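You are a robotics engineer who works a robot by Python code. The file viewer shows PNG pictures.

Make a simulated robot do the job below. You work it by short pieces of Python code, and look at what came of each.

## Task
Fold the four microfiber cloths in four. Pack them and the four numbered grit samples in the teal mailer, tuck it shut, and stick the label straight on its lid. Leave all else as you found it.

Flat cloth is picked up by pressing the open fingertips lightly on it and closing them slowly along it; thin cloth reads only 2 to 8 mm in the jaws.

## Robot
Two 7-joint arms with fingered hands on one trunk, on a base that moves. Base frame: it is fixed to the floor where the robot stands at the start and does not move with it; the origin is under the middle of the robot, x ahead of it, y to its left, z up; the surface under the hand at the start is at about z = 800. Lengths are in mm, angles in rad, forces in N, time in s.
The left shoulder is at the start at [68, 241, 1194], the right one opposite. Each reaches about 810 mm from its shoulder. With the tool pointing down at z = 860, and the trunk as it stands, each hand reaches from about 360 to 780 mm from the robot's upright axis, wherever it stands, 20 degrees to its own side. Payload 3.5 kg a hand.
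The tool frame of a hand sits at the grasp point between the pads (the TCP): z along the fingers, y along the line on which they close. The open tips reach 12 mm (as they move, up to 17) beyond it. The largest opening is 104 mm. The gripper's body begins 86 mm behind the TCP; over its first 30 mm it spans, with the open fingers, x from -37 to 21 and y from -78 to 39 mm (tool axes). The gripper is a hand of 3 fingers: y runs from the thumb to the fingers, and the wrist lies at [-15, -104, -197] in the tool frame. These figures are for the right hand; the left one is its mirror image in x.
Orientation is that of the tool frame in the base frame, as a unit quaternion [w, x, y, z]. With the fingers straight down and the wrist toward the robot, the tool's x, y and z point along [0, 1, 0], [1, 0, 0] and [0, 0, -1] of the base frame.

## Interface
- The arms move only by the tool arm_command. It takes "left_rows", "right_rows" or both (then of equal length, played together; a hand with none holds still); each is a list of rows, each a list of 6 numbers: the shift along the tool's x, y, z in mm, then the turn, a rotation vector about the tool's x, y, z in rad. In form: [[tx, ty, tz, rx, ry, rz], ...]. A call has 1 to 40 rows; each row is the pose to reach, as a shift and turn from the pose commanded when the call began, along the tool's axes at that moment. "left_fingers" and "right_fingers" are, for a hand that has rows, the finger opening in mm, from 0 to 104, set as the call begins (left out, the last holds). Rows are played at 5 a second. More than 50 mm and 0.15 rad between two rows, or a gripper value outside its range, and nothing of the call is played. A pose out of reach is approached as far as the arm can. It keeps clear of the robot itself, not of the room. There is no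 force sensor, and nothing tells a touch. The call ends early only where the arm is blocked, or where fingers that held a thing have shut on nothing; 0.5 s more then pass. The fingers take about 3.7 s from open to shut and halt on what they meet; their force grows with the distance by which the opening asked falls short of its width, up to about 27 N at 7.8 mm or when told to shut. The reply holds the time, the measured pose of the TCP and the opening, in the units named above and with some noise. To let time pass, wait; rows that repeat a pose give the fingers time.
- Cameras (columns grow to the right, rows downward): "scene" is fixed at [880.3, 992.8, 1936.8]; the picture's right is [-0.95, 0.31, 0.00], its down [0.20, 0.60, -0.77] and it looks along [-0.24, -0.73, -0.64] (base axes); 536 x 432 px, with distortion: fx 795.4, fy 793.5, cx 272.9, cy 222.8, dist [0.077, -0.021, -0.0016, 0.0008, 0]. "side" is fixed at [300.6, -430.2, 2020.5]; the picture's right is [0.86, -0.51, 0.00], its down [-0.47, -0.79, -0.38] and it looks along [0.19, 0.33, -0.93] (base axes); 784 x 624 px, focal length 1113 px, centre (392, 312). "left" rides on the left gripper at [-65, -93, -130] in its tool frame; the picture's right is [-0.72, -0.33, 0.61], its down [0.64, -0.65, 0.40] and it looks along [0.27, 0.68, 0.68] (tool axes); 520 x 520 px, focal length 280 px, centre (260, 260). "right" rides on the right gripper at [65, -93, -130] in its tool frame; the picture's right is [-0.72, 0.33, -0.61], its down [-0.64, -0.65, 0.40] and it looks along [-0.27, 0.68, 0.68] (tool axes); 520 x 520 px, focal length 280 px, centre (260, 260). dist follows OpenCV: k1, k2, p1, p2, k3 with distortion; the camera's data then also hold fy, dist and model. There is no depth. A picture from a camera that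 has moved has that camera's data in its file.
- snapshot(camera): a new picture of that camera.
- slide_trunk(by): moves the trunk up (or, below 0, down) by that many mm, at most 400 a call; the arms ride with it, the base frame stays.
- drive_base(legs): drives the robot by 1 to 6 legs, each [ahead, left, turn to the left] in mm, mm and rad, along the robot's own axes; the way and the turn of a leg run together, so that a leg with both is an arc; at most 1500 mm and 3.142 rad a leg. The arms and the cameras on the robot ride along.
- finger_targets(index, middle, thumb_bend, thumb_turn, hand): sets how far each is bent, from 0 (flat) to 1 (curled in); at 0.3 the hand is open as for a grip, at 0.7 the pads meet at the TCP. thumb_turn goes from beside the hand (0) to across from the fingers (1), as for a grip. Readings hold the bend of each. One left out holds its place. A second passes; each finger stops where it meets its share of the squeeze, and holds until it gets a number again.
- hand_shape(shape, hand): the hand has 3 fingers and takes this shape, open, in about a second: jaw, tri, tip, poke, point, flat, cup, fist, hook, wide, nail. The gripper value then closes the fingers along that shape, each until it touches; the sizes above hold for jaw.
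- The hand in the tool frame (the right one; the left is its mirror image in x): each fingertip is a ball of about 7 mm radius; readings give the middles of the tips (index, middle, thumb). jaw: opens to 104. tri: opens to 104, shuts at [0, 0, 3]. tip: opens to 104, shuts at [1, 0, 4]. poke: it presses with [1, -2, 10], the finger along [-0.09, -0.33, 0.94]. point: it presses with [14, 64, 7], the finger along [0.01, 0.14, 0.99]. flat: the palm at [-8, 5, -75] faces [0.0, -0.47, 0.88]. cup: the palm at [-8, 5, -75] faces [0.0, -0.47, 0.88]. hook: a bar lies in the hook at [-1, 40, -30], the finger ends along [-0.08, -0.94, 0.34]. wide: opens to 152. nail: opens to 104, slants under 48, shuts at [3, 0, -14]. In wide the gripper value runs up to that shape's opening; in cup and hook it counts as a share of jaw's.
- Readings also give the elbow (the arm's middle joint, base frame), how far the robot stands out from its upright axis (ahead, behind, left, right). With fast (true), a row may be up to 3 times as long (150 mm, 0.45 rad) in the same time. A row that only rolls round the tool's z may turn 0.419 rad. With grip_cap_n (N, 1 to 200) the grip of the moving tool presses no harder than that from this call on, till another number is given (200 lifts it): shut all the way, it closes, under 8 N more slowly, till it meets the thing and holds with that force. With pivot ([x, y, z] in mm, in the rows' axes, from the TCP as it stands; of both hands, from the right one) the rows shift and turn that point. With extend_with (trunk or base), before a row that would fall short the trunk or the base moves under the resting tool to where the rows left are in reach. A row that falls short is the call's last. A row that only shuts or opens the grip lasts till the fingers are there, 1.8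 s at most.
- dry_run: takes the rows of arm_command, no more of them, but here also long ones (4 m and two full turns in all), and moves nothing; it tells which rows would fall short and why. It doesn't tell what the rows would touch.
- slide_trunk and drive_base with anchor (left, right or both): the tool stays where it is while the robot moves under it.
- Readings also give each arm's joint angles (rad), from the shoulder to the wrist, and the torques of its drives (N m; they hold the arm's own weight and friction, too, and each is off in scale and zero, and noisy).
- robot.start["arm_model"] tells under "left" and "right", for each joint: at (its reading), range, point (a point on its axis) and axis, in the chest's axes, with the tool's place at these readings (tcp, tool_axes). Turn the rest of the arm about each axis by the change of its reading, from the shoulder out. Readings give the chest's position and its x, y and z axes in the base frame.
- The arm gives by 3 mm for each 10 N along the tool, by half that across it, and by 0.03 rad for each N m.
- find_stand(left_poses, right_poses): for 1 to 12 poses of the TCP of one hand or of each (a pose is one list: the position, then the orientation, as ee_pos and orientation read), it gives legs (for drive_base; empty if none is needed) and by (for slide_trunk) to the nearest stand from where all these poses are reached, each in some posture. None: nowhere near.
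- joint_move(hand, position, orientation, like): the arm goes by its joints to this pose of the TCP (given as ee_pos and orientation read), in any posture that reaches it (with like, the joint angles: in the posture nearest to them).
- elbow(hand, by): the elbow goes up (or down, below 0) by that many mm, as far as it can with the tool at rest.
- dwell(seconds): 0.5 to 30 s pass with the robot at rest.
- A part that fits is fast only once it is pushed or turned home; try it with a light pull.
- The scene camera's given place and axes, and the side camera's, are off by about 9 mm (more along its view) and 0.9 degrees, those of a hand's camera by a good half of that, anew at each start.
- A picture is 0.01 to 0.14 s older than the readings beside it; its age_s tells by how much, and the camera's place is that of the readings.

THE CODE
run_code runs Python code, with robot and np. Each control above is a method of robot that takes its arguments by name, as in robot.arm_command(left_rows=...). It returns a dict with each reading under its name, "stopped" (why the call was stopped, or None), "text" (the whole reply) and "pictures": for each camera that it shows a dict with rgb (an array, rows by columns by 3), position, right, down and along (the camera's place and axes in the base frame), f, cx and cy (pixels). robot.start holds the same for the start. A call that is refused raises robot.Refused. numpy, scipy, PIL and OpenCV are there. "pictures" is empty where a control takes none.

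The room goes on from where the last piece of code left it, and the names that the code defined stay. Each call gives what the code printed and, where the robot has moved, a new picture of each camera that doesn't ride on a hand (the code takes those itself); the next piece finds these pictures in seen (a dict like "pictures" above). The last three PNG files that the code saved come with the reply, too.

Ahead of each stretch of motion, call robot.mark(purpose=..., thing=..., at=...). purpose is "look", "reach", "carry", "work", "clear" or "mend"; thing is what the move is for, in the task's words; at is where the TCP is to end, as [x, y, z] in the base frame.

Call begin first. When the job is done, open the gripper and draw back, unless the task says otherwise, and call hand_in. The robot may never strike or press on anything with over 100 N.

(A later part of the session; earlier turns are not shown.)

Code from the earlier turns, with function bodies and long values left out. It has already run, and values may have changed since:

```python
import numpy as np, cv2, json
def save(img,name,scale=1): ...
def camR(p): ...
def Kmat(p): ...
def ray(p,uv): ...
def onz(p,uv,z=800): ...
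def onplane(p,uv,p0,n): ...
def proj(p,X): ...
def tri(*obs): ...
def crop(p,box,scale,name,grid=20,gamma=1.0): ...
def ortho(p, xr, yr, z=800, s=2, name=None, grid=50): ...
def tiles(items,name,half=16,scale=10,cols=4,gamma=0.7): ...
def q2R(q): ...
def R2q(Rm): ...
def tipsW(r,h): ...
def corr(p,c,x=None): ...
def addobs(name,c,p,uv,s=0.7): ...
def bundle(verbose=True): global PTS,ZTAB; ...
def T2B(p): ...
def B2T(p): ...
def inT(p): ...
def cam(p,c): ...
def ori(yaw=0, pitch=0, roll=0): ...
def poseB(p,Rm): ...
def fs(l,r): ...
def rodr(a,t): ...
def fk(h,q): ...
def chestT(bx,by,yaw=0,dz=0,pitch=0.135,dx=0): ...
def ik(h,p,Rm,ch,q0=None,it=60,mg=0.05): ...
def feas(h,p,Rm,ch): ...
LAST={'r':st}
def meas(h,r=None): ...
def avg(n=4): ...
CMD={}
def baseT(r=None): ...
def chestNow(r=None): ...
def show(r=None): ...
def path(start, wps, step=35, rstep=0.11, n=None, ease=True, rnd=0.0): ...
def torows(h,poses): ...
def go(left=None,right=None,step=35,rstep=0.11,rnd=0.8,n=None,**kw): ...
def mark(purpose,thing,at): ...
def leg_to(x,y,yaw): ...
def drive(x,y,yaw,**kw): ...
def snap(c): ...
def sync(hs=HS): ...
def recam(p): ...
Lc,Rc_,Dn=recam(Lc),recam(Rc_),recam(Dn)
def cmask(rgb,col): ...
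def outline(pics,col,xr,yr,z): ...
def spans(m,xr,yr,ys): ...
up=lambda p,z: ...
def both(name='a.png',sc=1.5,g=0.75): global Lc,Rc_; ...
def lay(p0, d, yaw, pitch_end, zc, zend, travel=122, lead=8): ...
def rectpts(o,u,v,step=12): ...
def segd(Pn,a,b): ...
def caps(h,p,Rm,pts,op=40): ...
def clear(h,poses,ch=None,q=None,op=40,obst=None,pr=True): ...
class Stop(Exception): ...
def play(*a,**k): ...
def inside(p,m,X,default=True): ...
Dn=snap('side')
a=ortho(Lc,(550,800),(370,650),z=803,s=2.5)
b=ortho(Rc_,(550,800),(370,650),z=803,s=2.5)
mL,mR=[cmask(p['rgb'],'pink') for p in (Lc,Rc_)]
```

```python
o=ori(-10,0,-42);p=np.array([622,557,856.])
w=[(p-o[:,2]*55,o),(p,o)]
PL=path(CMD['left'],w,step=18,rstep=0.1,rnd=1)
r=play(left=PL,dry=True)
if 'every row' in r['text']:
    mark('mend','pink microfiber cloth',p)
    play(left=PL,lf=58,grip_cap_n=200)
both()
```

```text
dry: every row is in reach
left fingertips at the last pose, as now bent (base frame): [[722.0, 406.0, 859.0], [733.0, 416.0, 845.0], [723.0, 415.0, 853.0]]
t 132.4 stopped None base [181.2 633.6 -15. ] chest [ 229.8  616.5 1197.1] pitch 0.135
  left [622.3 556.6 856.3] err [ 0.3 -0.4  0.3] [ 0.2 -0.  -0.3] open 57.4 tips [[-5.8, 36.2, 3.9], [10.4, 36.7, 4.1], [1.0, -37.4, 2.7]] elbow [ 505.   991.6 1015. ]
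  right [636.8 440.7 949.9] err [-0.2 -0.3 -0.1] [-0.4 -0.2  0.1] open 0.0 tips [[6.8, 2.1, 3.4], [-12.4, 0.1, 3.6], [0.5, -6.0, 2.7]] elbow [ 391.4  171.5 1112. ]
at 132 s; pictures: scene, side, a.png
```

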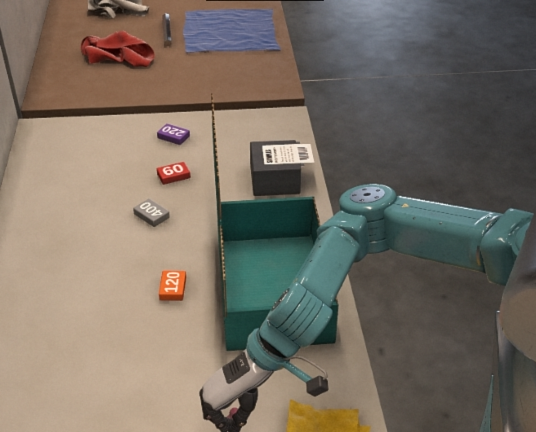

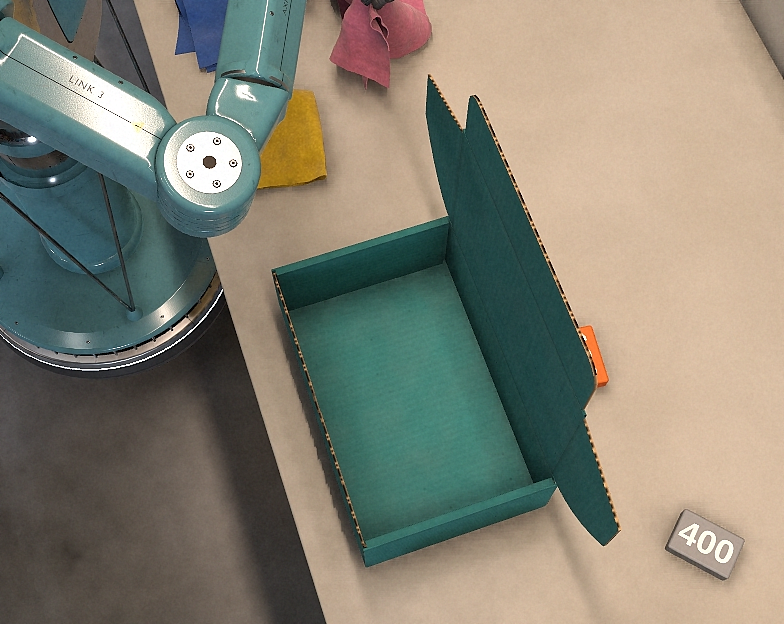

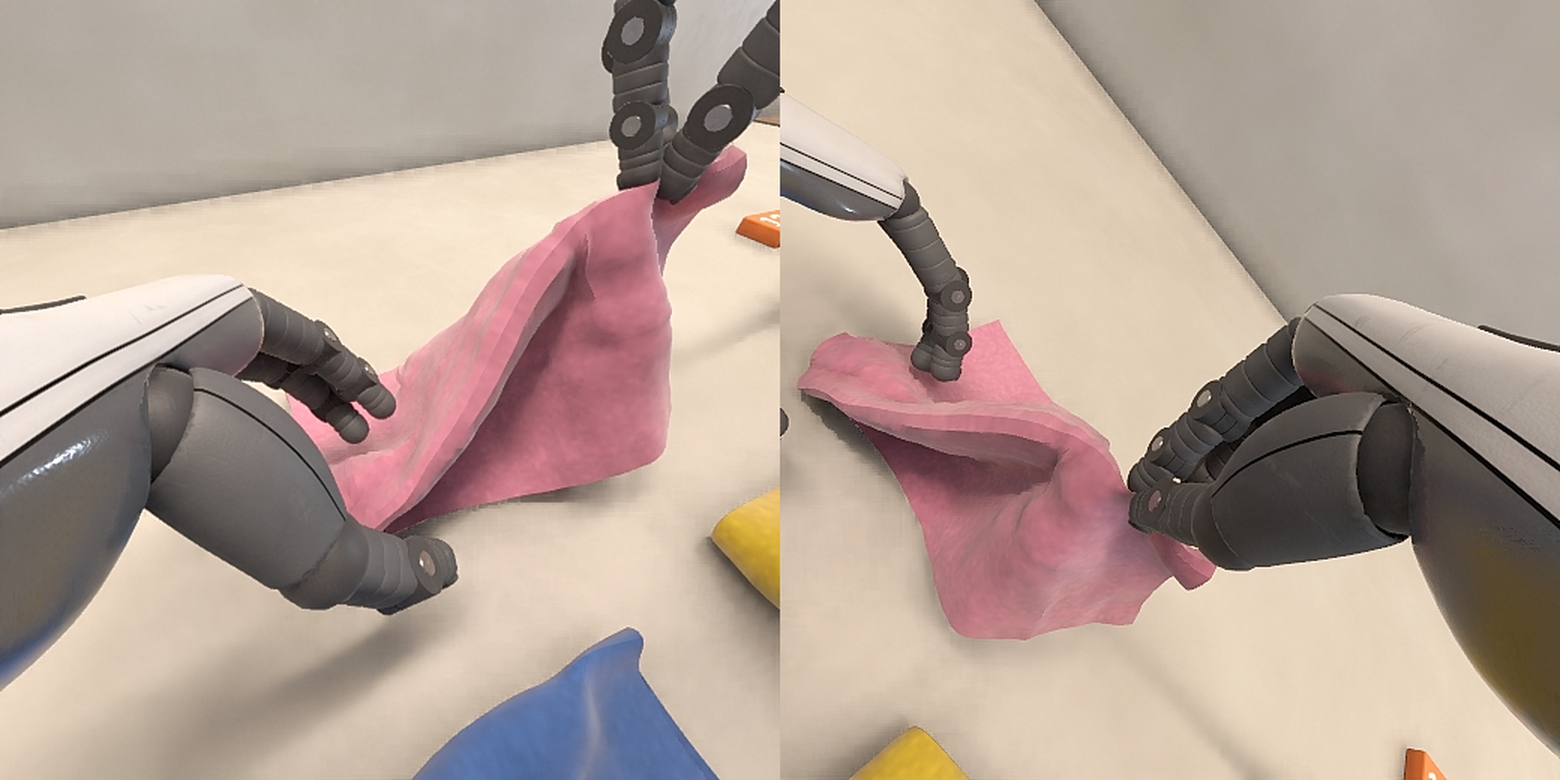

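```python
Lnew=Lc
# earlier left view was overwritten; use silhouettes of this left view and the right view
mL,mR=[cmask(p['rgb'],'pink') for p in (Lc,Rc_)]
pc,oc=CMD['left']
for sx in (-6,11):
    print('tool x',sx,' cols: tool y -40..40, rows tool z')
    for z in range(-35,40,5):
        X=np.array([pc+oc@np.array([sx,y,z]) for y in range(-40,41,2)],float)
        print('%4d'%z,''.join('#' if v else ('|' if i==20 else '.') for i,v in enumerate(inside(Lc,mL,X)&inside(Rc_,mR,X))))
for X in [(622.7,586,832.1),(607,542,883),(622.6,503,924.5),(628,477,933),(614,583,813),(645,593,827)]: print(proj(Lc,X),oc.T@(np.array(X)-pc))
crop(Lc,(190,120,460,400),4.3,'a.png');
```

```text
tool x -6  cols: tool y -40..40, rows tool z
 -35 ...#######..........|....................
 -30 ...######...........|....................
 -25 ...#####......#######....................
 -20 ....###......###########.................
 -15 .....##....####################..........
 -10 .........#######################.........
  -5 ...........####################..........
   0 .............###################.........
   5 ..............######################.....
  10 ...............######################....
  15 ................########################.
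  20 ................#..######################
  25 ..................##|####################
  30 ...................#|..##################
  35 ..................######.################
tool x 11  cols: tool y -40..40, rows tool z
 -35 ....................|....................
 -30 ....................|....................
 -25 ....................|....................
 -20 ..................#####..................
 -15 ...............############..............
 -10 ..............#################..........
  -5 ...........######################........
   0 ............#####################........
   5 ..............#####################......
  10 ...............######################....
  15 ................#######################.#
  20 ..................#######################
  25 ...................######################
  30 ...................#|####################
  35 ....................##.##################
[217.3 357.3] [37.3 -4.3 -1.4]
[302.9 294.2] [-31.  -12.2  -8.4]
[360.5 188.4] [-85.3  10.  -15.4]
[394.9 157.5] [-109.3   19.8   -5.2]
[229.4 381.1] [ 46.8 -12.4  15.8]
[194.7 337.8] [48.7 16.4 -4.8]
at 132 s; pictures: a.png
```

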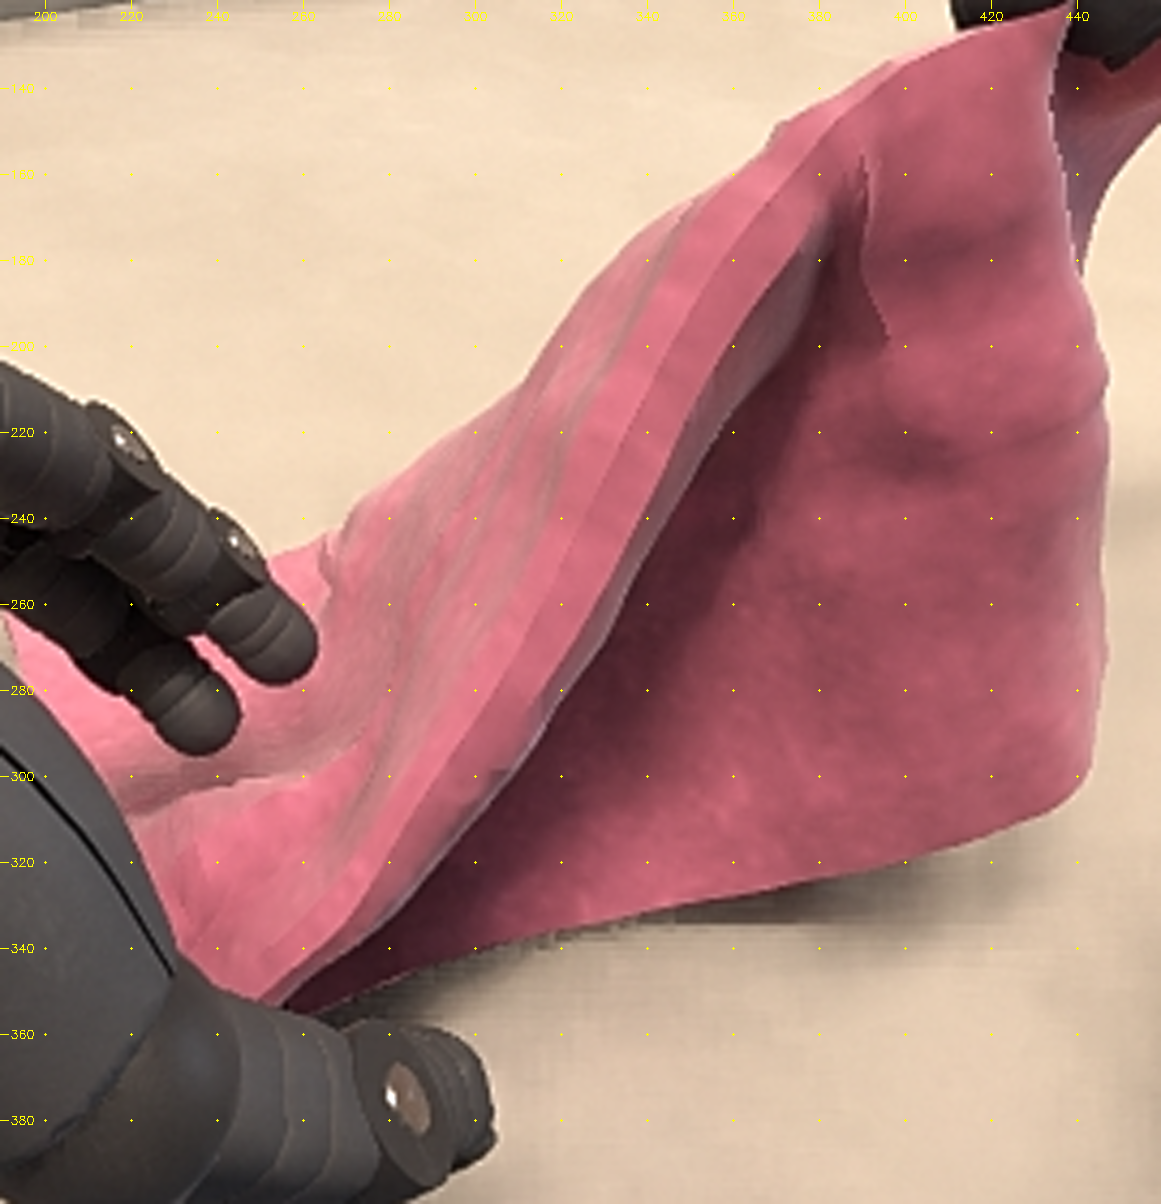

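```python
p=pc+oc@np.array([0,-4,8.])
play(left=[((pc+p)/2,oc),(p,oc)],quiet=True)
play(left=[(p,oc)],lf=0)
print(np.linalg.norm(p-CMD['right'][0]))
both()
```

```text
t 136.7 stopped None base [181.2 633.6 -15. ] chest [ 229.8  616.6 1197.1] pitch 0.135
  left [617.  552.4 850.4] err [-0.1  0.   0.3] [ 0.2 -0.  -0.3] open 0.0 tips [[-5.6, -0.7, 3.2], [10.4, 0.0, 3.6], [2.4, -3.7, 3.0]] elbow [ 502.7  988.1 1009. ]
  right [636.8 440.7 949.9] err [-0.2 -0.3 -0.1] [-0.4 -0.2  0.1] open 0.0 tips [[6.8, 2.1, 3.4], [-12.4, 0.1, 3.6], [0.5, -6.0, 2.7]] elbow [ 391.4  171.5 1112. ]
150.99291239888922
at 137 s; pictures: scene, side, a.png
```

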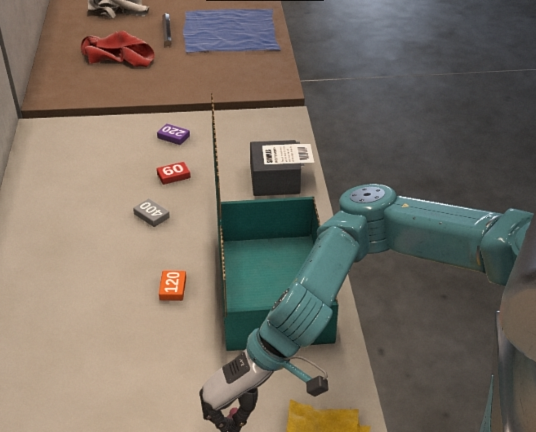

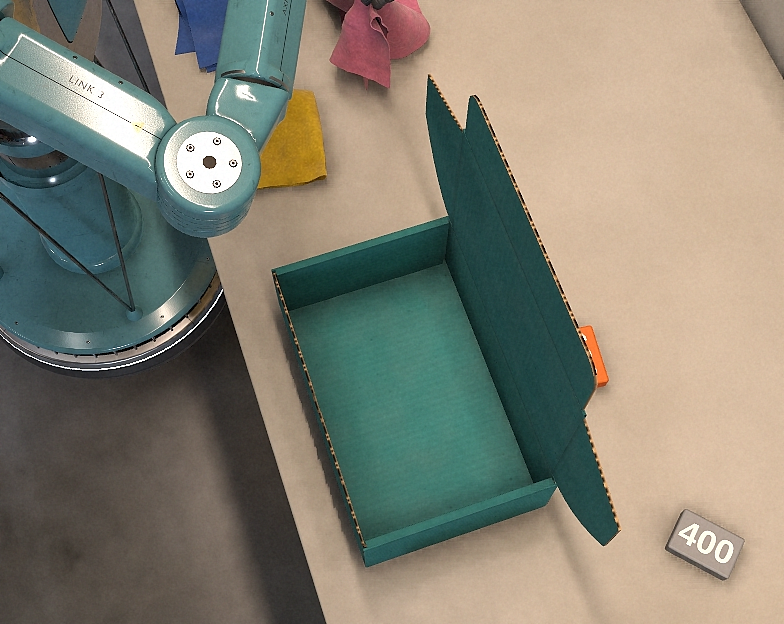

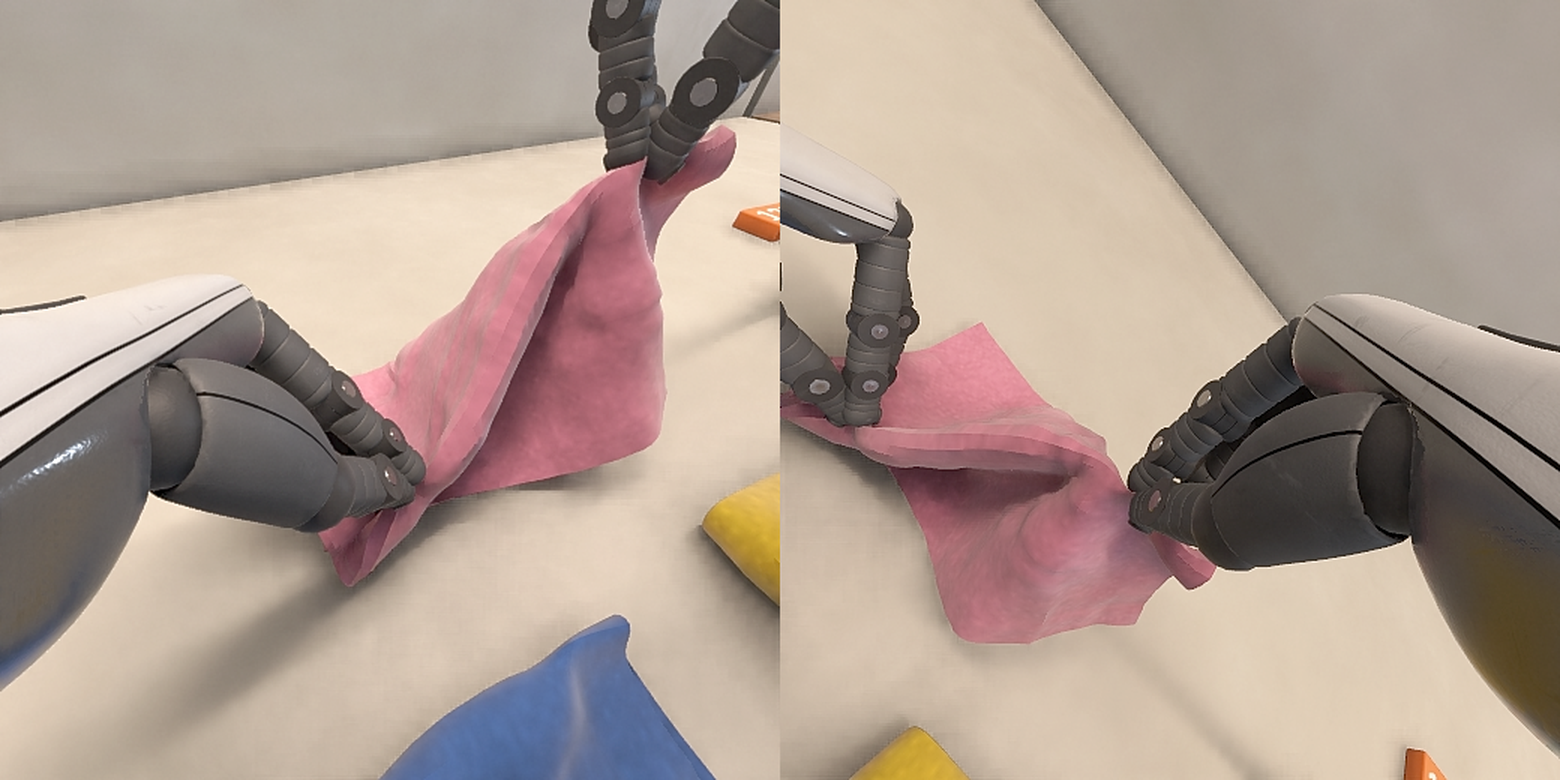

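```python
crop(Lc,(200,240,360,400),7,'a.png',gamma=0.7);crop(Rc_,(0,200,150,350),7,'b.png',gamma=0.7);
```

```text
at 137 s; pictures: a.png, b.png
```

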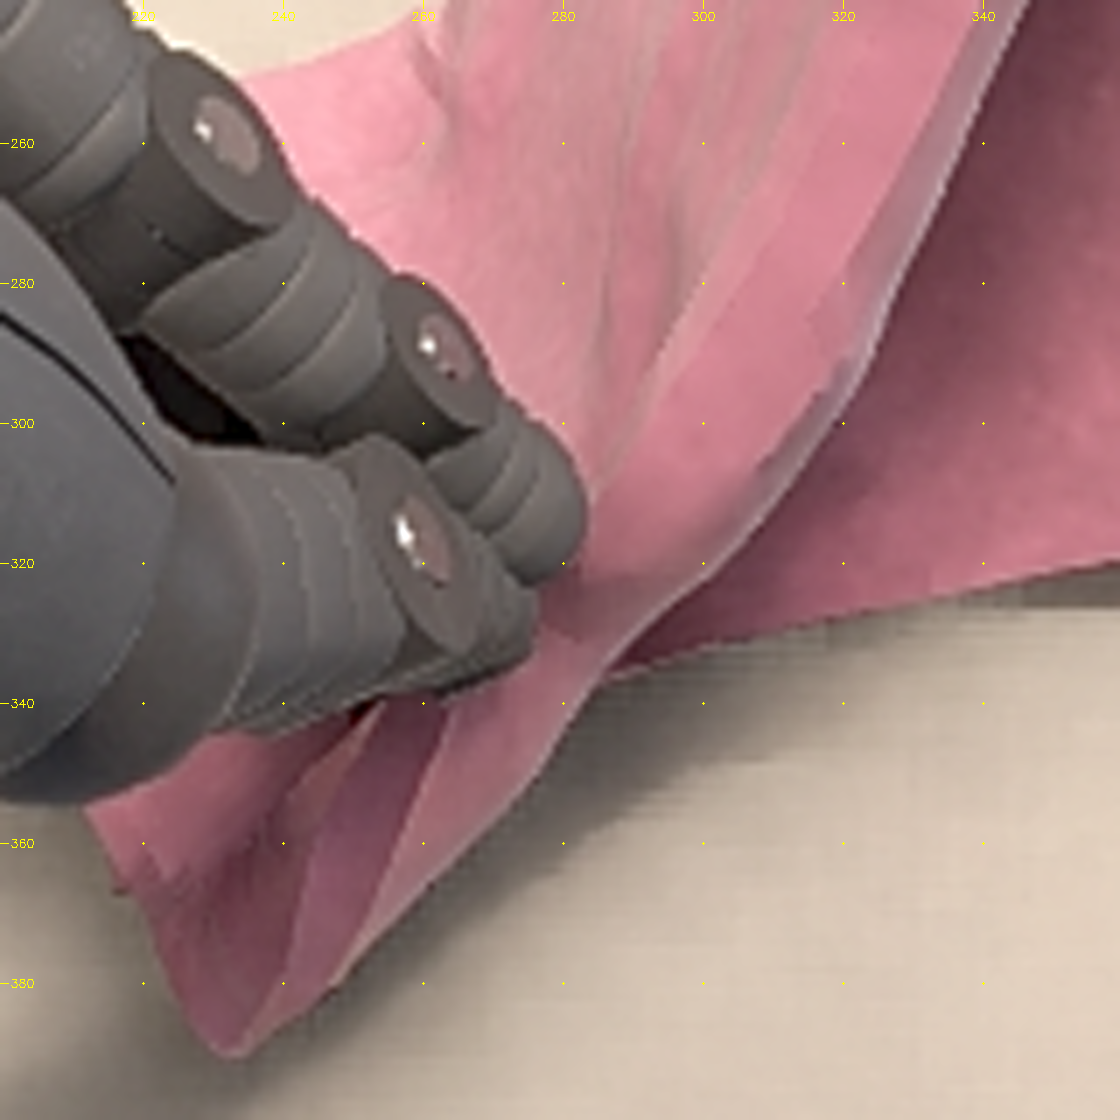

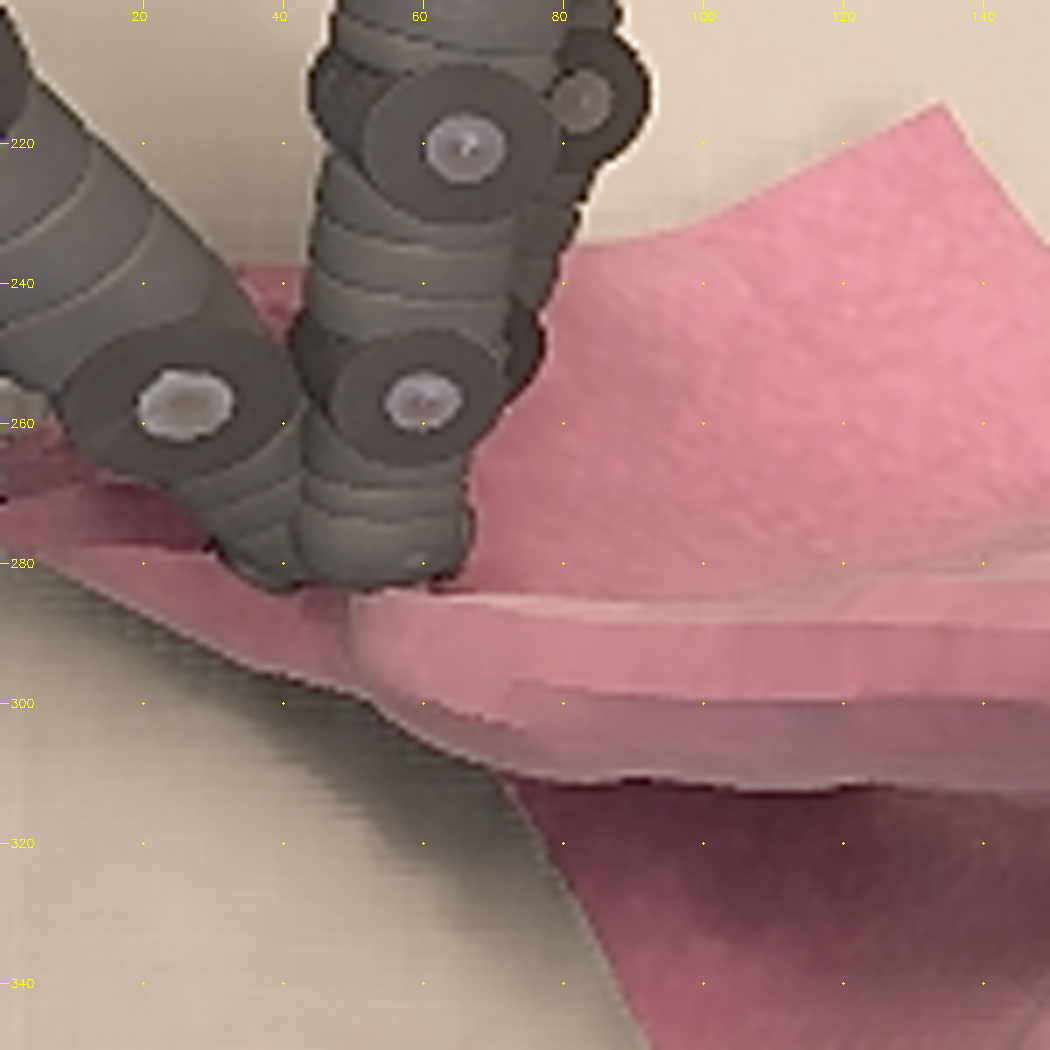

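```python
pL,pR=CMD['left'],CMD['right']
wl=[((620,640,960),pL[1])];wr=[((637,441,1065),pR[1])]
PL=[pL]*3+path(pL,wl,n=9);PR=[pR]*4+path(pR,wr,n=8)
r=play(PL,PR,dry=True);clear('right',PR)
if 'every row' in r['text']:
    mark('mend','pink microfiber cloth',wr[0][0])
    play(PL,PR,lf=58)
both()
```

```text
dry: every row is in reach
left fingertips at the last pose, as now bent (base frame): [[739.0, 487.0, 962.0], [745.0, 498.0, 950.0], [740.0, 494.0, 956.0]]
right fingertips at the last pose, as now bent (base frame): [[719.0, 302.0, 1061.0], [716.0, 283.0, 1061.0], [710.0, 295.0, 1062.0]]
right clear {'lid': (133, 'wrist', 0), 'walls': (149, 'elbow', 3), 'disp': (459, 'elbow', 0)} ikerr 0.1
t 140.6 stopped None base [181.2 633.6 -15. ] chest [ 229.8  616.6 1197.4] pitch 0.135
  left [620.1 639.8 960.7] err [ 0.1 -0.2  0.7] [ 0.2 -0.  -0.3] open 57.1 tips [[-5.9, 36.0, 4.6], [10.4, 35.0, 4.1], [-0.3, -37.0, 3.3]] elbow [ 487.  1073.7 1105. ]
  right [ 637.4  441.  1065.4] err [0.4 0.  0.4] [-0.4 -0.2  0.1] open 0.0 tips [[6.8, 2.1, 3.4], [-12.4, 0.1, 3.6], [0.5, -6.0, 2.7]] elbow [ 410.7  176.7 1170. ]
at 142 s; pictures: scene, side, a.png
```

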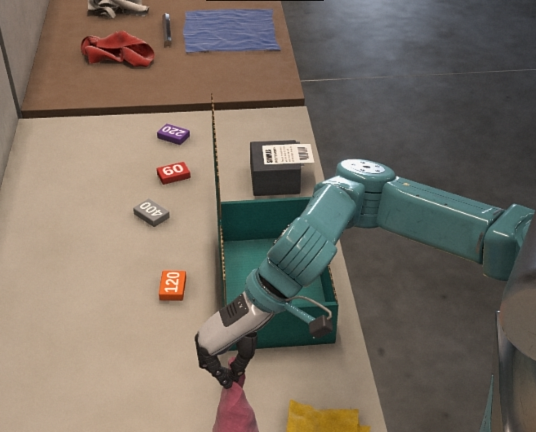

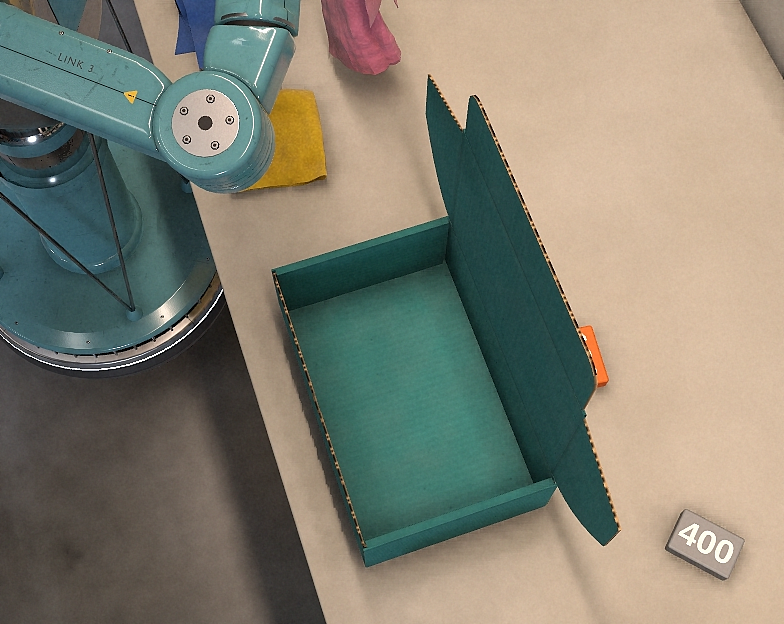

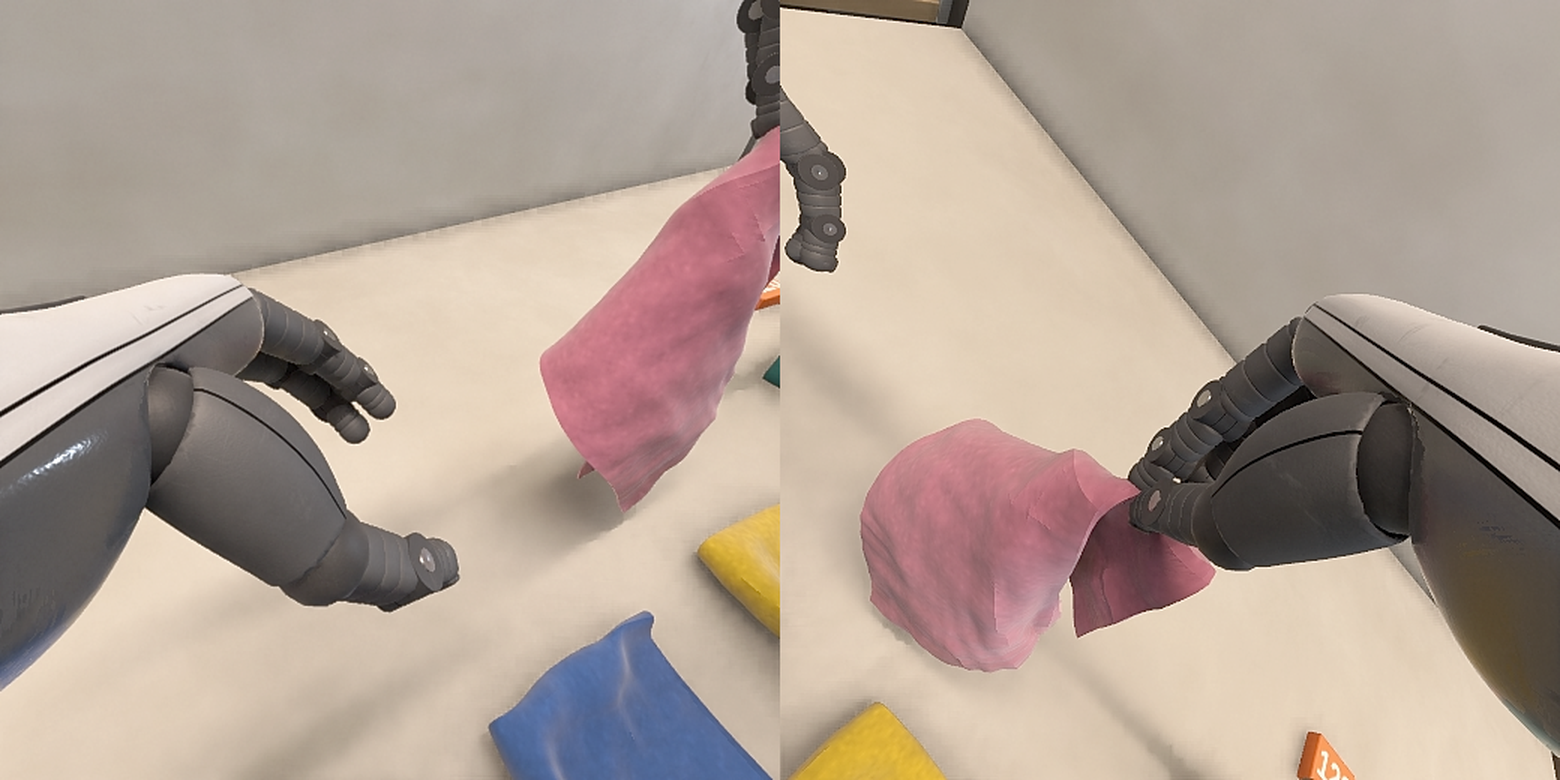

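```python
Dn=snap('side')
def contour(p,col):
    m=cmask(p['rgb'],col);cs,_=cv2.findContours(m,cv2.RETR_EXTERNAL,cv2.CHAIN_APPROX_NONE);return max(cs,key=len)[:,0,:].astype(float)
cl,cr=contour(Lc,'pink'),contour(Rc_,'pink')
pts=[(360,240),(362,255),(368,272),(378,288),(390,303),(402,315),(410,328),(417,341),(386,318)]
for a in pts:
    res=[(tri((Lc,a),(Rc_,b)),b) for b in cr if b[0]<135]
    res.sort(key=lambda t:t[0][1][0]);out=[]
    for (X,e),b in res[:12]:
        if e[0]<1 and all(np.linalg.norm(X-o)>12 for o,_ in out): out.append((X,b))
    print(a,out)
crop(Lc,(340,60,520,360),4,'a.png',gamma=0.8);crop(Rc_,(40,260,310,460),4.5,'b.png',gamma=0.8);crop(Dn,(300,0,440,100),7,'c.png');
```

```text
(360, 240) [(array([658.7, 518.3, 943.1]), array([124., 281.]))]
(362, 255) [(array([649. , 522.6, 935.1]), array([109., 287.]))]
(368, 272) [(array([634.7, 527.5, 929.4]), array([ 89., 295.]))]
(378, 288) [(array([621.1, 527.2, 922.7]), array([ 73., 308.]))]
(390, 303) [(array([608.6, 522.7, 914.2]), array([ 61., 325.]))]
(402, 315) [(array([598.3, 515.4, 905.2]), array([ 54., 343.]))]
(410, 328) [(array([591.7, 500.8, 883.9]), array([ 56., 366.]))]
(417, 341) [(array([585.9, 481.4, 855.3]), array([ 62., 390.]))]
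(386, 318) [(array([606.2, 520.2, 894.1]), array([ 57., 335.]))]
at 144 s; pictures: a.png, b.png, c.png
```

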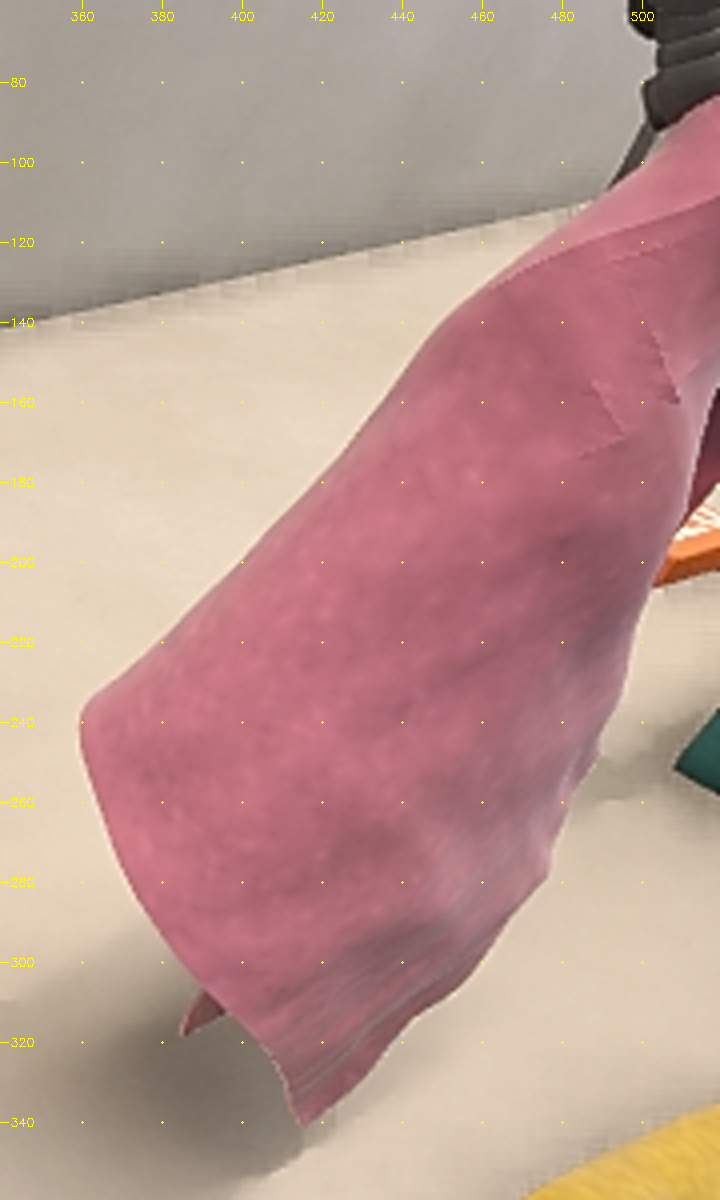

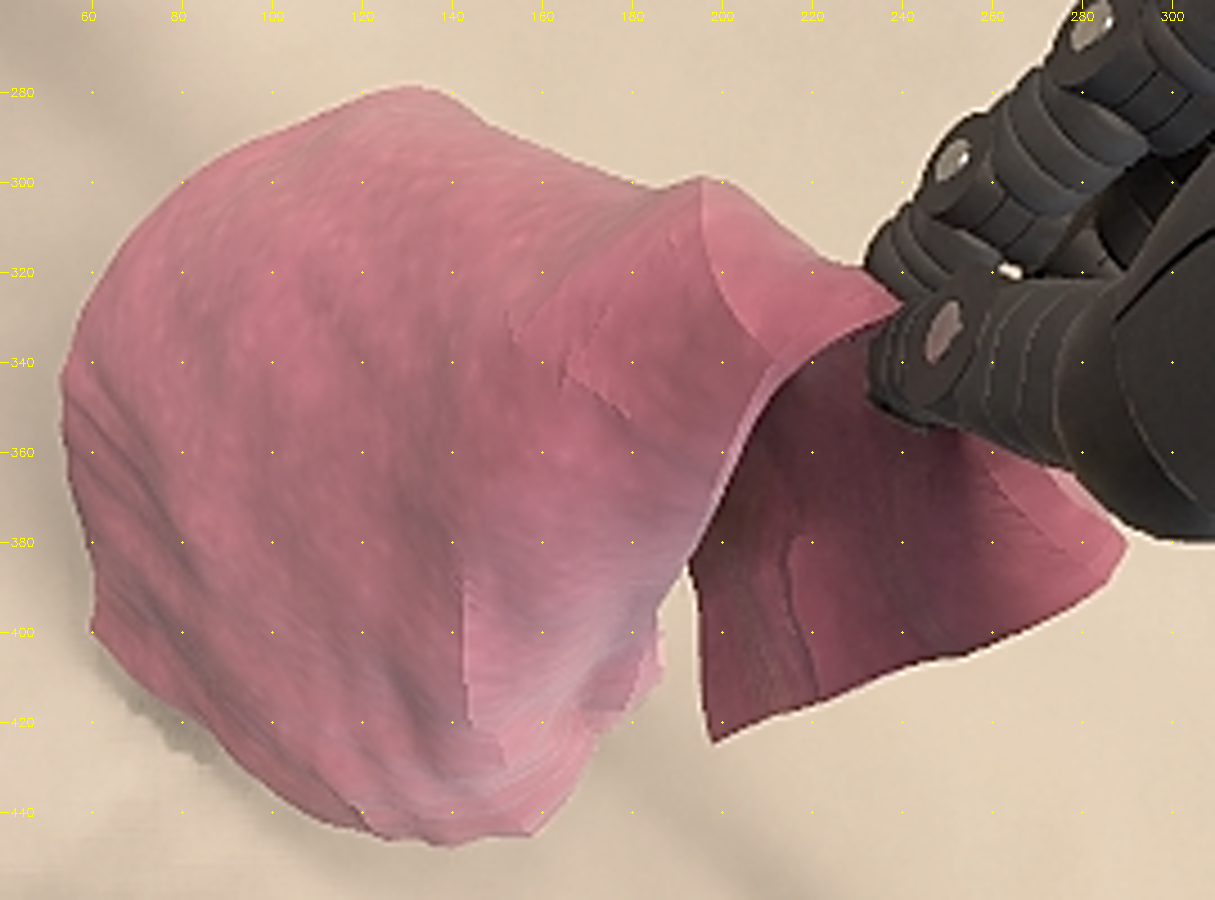

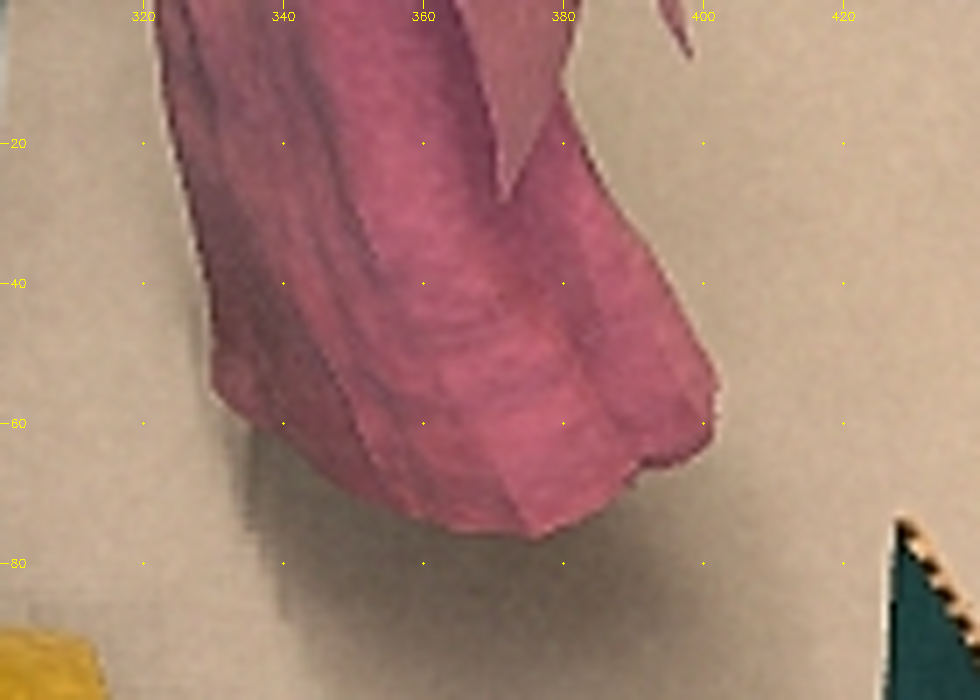

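```python
M0=np.array([635,444,1061.])
X,e=tri((Lc,(415.5,340.5)),(Rc_,(60,399)),(Dn,(330,55)));print('C1',X,e,np.linalg.norm(X-M0))
o_,v_=ray(Lc,(385,318))
mD=cmask(Dn['rgb'],'pink');mR=cmask(Rc_['rgb'],'pink');mL=cmask(Lc['rgb'],'pink')
for t in range(300,440,12):
    X=o_+v_*t;print(X,round(np.linalg.norm(X-M0)),proj(Rc_,X),proj(Dn,X))
cd=contour(Dn,'pink')
for a in [(425,334),(440,317),(455,305),(467,290),(477,277),(488,250)]:
    res=[(tri((Lc,a),(Dn,b)),b) for b in cd if b[1]>40];res.sort(key=lambda t:t[0][1][0]);out=[]
    for (X,e),b in res[:12]:
        if e[0]<1 and all(np.linalg.norm(X-o)>12 for o,*_ in out): out.append((X,b,round(np.linalg.norm(X-M0)),proj(Rc_,X)))
    print(a,out)
print(tri((Rc_,(198,424)),(Dn,(371.5,30))))
```

```text
C1 [587.2 466.2 827.7] [7.5, 10.0, 6.3] 239.2055253033874
[613.6 503.9 873.7] 198 [ 75.1 346.5] [338.6  -2. ]
[616.7 496.4 864.8] 204 [ 82.1 351.3] [343.1   6.6]
[619.7 488.9 856. ] 210 [ 88.7 355.8] [347.4  15.1]
[622.7 481.4 847.1] 218 [ 94.8 360.1] [351.8  23.6]
[625.8 474.  838.2] 225 [100.6 364.1] [356.1  32. ]
[628.8 466.5 829.3] 233 [106.  367.8] [360.4  40.3]
[631.9 459.  820.5] 241 [111.1 371.3] [364.6  48.6]
[634.9 451.5 811.6] 250 [115.9 374.6] [368.8  56.7]
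[637.9 444.  802.7] 258 [120.5 377.8] [373.   64.8]
[641.  436.6 793.8] 267 [124.8 380.7] [377.1  72.9]
[644.  429.1 784.9] 277 [128.9 383.5] [381.2  80.9]
[647.  421.6 776.1] 286 [132.7 386.2] [385.3  88.8]
(425, 334) [(array([588.8, 460.2, 847.3]), array([331.,  44.]), 219, array([ 80.2, 403.3])), (array([591.7, 445.9, 831.8]), array([337.,  60.]), 233, array([ 90.5, 411.1]))]
(440, 317) [(array([595. , 427.1, 847.1]), array([344.,  64.]), 218, array([110.6, 420.1]))]
(455, 305) [(array([593.8, 413.1, 860.7]), array([346.,  67.]), 207, array([123.8, 430.7]))]
(467, 290) [(array([597.6, 396.8, 872.8]), array([353.,  71.]), 198, array([142.9, 438.2]))]
(477, 277) [(array([600.3, 384.7, 884.3]), array([358.,  73.]), 190, array([158.4, 444.1]))]
(488, 250) [(array([612.4, 363.3, 904.4]), array([373.,  75.]), 178, array([191.5, 446.9]))]
(array([617.9, 390.1, 951.7]), [2.1, 2.1])
at 144 s; pictures: none, as the robot has not moved
```

```python
F,e=tri((Lc,(415.5,340.5)),(Rc_,(60,399.5)));print(F,e)
o=ori(0,0,-65)
pre=np.array([F[0]+5,F[1]+62,F[2]+27])
PL=path(CMD['left'],[(pre+[0,40,15],o),(pre,o)],step=22,rnd=1)
r=play(left=PL,dry=True)
if 'every row' in r['text']:
    mark('mend','pink microfiber cloth',pre)
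    play(left=PL,lf=38)
Lprev=Lc
both()
```

```text
[584.5 476.4 848.7] [3.7, 3.7]
dry: every row is in reach
left fingertips at the last pose, as now bent (base frame): [[725.0, 386.0, 880.0], [726.0, 393.0, 864.0], [654.0, 405.0, 875.0]]
t 148.3 stopped None base [181.2 633.6 -15. ] chest [ 230.   616.4 1197. ] pitch 0.135
  left [589.7 537.9 875.3] err [ 0.2 -0.5 -0.4] [0.  0.2 0.1] open 39.1 tips [[-6.2, 26.4, 3.4], [11.3, 25.8, 3.4], [-1.0, -26.2, 2.9]] elbow [430.2 996.8 962. ]
  right [ 637.4  441.  1064.8] err [ 0.4  0.  -0.2] [-0.3 -0.1  0.1] open 0.0 tips [[6.8, 2.1, 3.4], [-12.4, 0.1, 3.6], [0.5, -6.0, 2.7]] elbow [ 411.   175.8 1173. ]
at 148 s; pictures: scene, side, a.png
```

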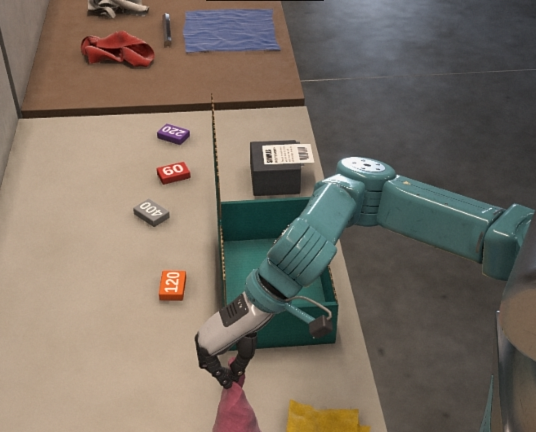

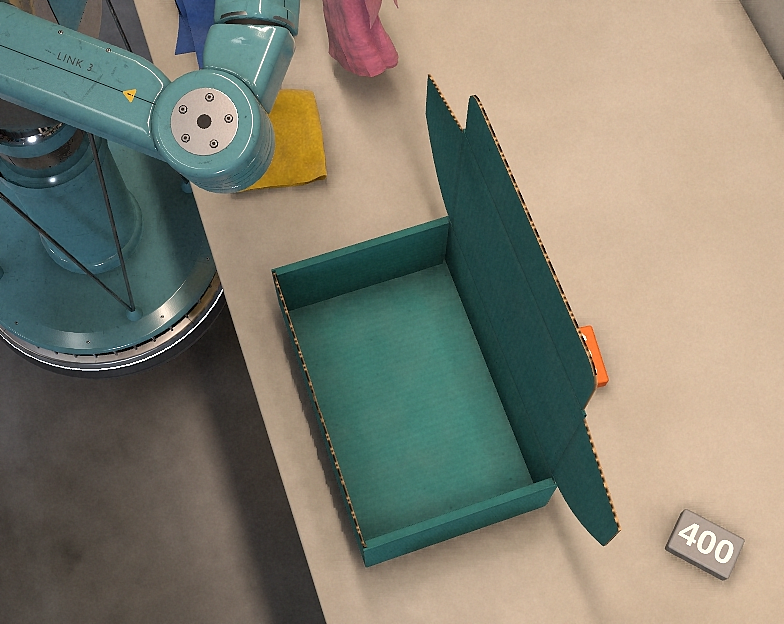

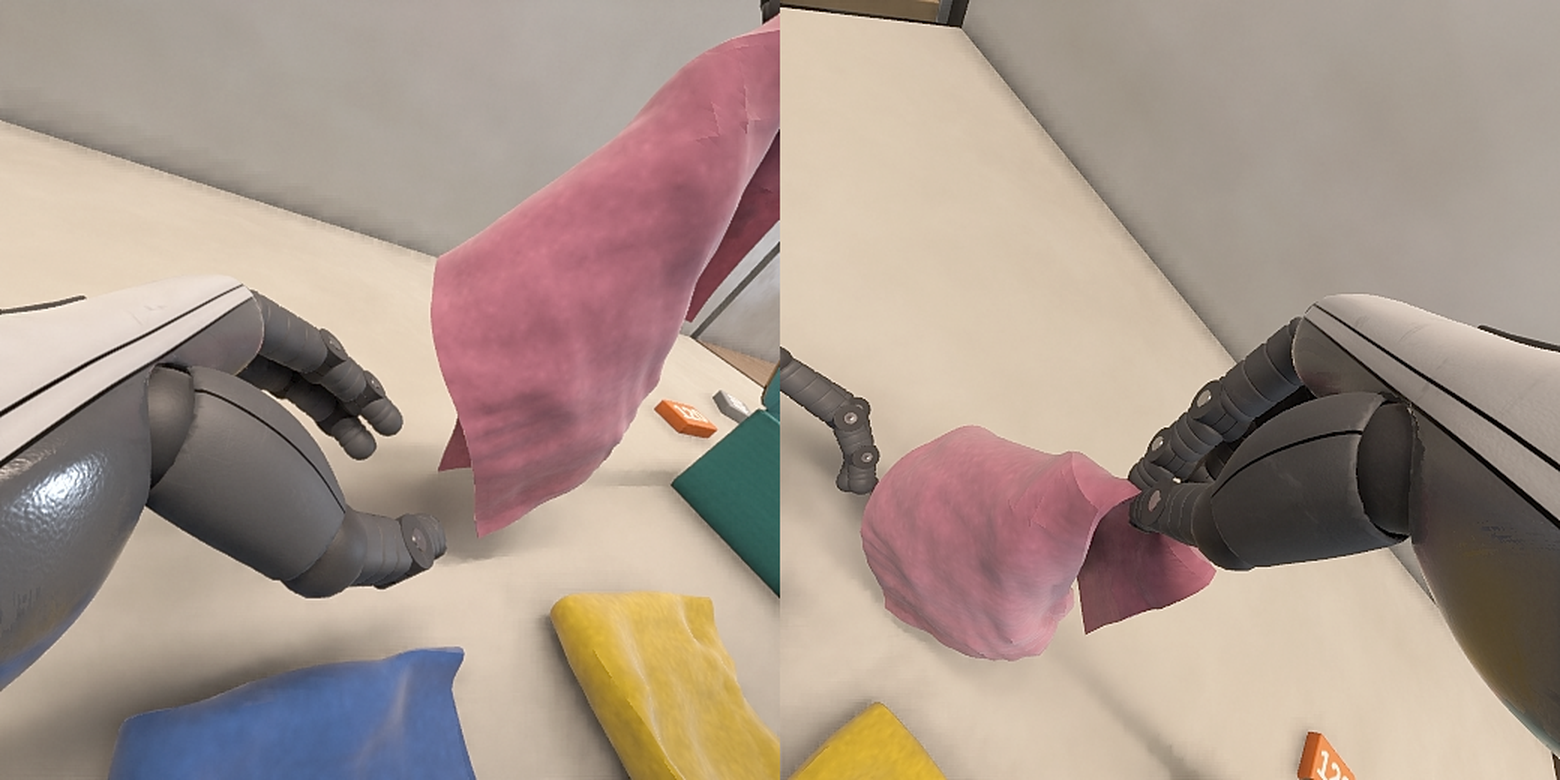

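```python
Dn=snap('side')
print(tri((Lc,(318.5,359)),(Rc_,(70.5,404))))
cr=contour(Rc_,'pink')
for a in [(317,340),(314,315),(310,290),(302,262),(293,235),(288,205),(290,175)]:
    res=[(tri((Lc,a),(Rc_,b)),b) for b in cr if b[0]<135];res.sort(key=lambda t:t[0][1][0]);print(a,res[0])
print('N?',tri((Lc,(292,313.5)),(Lprev,(385,318))),'F',tri((Lc,(318.5,359)),(Lprev,(415.5,340.5))))
for i in range(3):
    q=snap('left');c=contour(q,'pink');print(c[np.argmax(c[:,1])])
```

```text
(array([585.5, 464.3, 826.3]), [0.7, 0.7])
(317, 340) ((array([589.4, 476.5, 846.5]), [0.2, 0.2]), array([ 68., 391.]))
(314, 315) ((array([591. , 495.9, 873.4]), [0.1, 0.1]), array([ 58., 372.]))
(310, 290) ((array([595.2, 509.1, 892.4]), [0.2, 0.2]), array([ 54., 354.]))
(302, 262) ((array([604.2, 518.5, 906. ]), [0.1, 0.1]), array([ 58., 335.]))
(293, 235) ((array([618.1, 523.6, 915.1]), [0.2, 0.2]), array([ 71., 316.]))
(288, 205) ((array([635.4, 524.4, 925.3]), [0.1, 0.1]), array([ 91., 299.]))
(290, 175) ((array([661.7, 515.8, 935.4]), [0.1, 0.1]), array([126., 284.]))
N? (array([628.9, 468.3, 829.3]), [1.5, 1.5]) F (array([598.1, 437.4, 801.6]), [1.4, 1.4])
[319. 358.]
[319. 358.]
[319. 358.]
at 148 s; pictures: none, as the robot has not moved
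```

```python
p=np.array([591,457,852.])
PL=path(CMD['left'],[((590,490,860),o),(p,o)],step=14,rnd=1)
r=play(left=PL,dry=True)
if 'every row' in r['text']:
    play(left=PL)
    both('b.png')
    play(left=[(p,o)],lf=0)
both()
```

```text
dry: every row is in reach
left fingertips at the last pose, as now bent (base frame): [[699.0, 309.0, 856.0], [700.0, 316.0, 841.0], [648.0, 323.0, 851.0]]
t 150.4 stopped None base [181.2 633.6 -15. ] chest [ 229.8  616.6 1197.2] pitch 0.135
  left [591.3 457.  852.5] err [0.3 0.  0.5] [ 0.   0.1 -0.1] open 39.1 tips [[-6.2, 26.4, 3.4], [11.3, 25.8, 3.4], [-1.0, -26.2, 2.9]] elbow [435.3 917.  928. ]
  right [ 637.2  441.2 1065. ] err [0.2 0.2 0. ] [-0.4 -0.2  0.1] open 0.0 tips [[6.8, 2.1, 3.4], [-12.4, 0.1, 3.6], [0.5, -6.0, 2.7]] elbow [ 411.   175.8 1173. ]
t 153.2 stopped None base [181.2 633.6 -15. ] chest [ 229.8  616.6 1197.2] pitch 0.135
  left [591.2 456.9 852.5] err [ 0.2 -0.1  0.5] [ 0.   0.1 -0.1] open 0.0 tips [[-6.1, 3.3, 4.0], [11.8, 1.1, 5.8], [-0.3, -11.0, 3.9]] elbow [435.3 917.  928. ]
  right [ 637.2  441.1 1065. ] err [0.2 0.1 0. ] [-0.4 -0.2  0.1] open 0.0 tips [[6.8, 2.1, 3.4], [-12.4, 0.1, 3.6], [0.5, -6.0, 2.7]] elbow [ 410.   175.6 1173. ]
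at 154 s; pictures: scene, side, b.png, a.png
```

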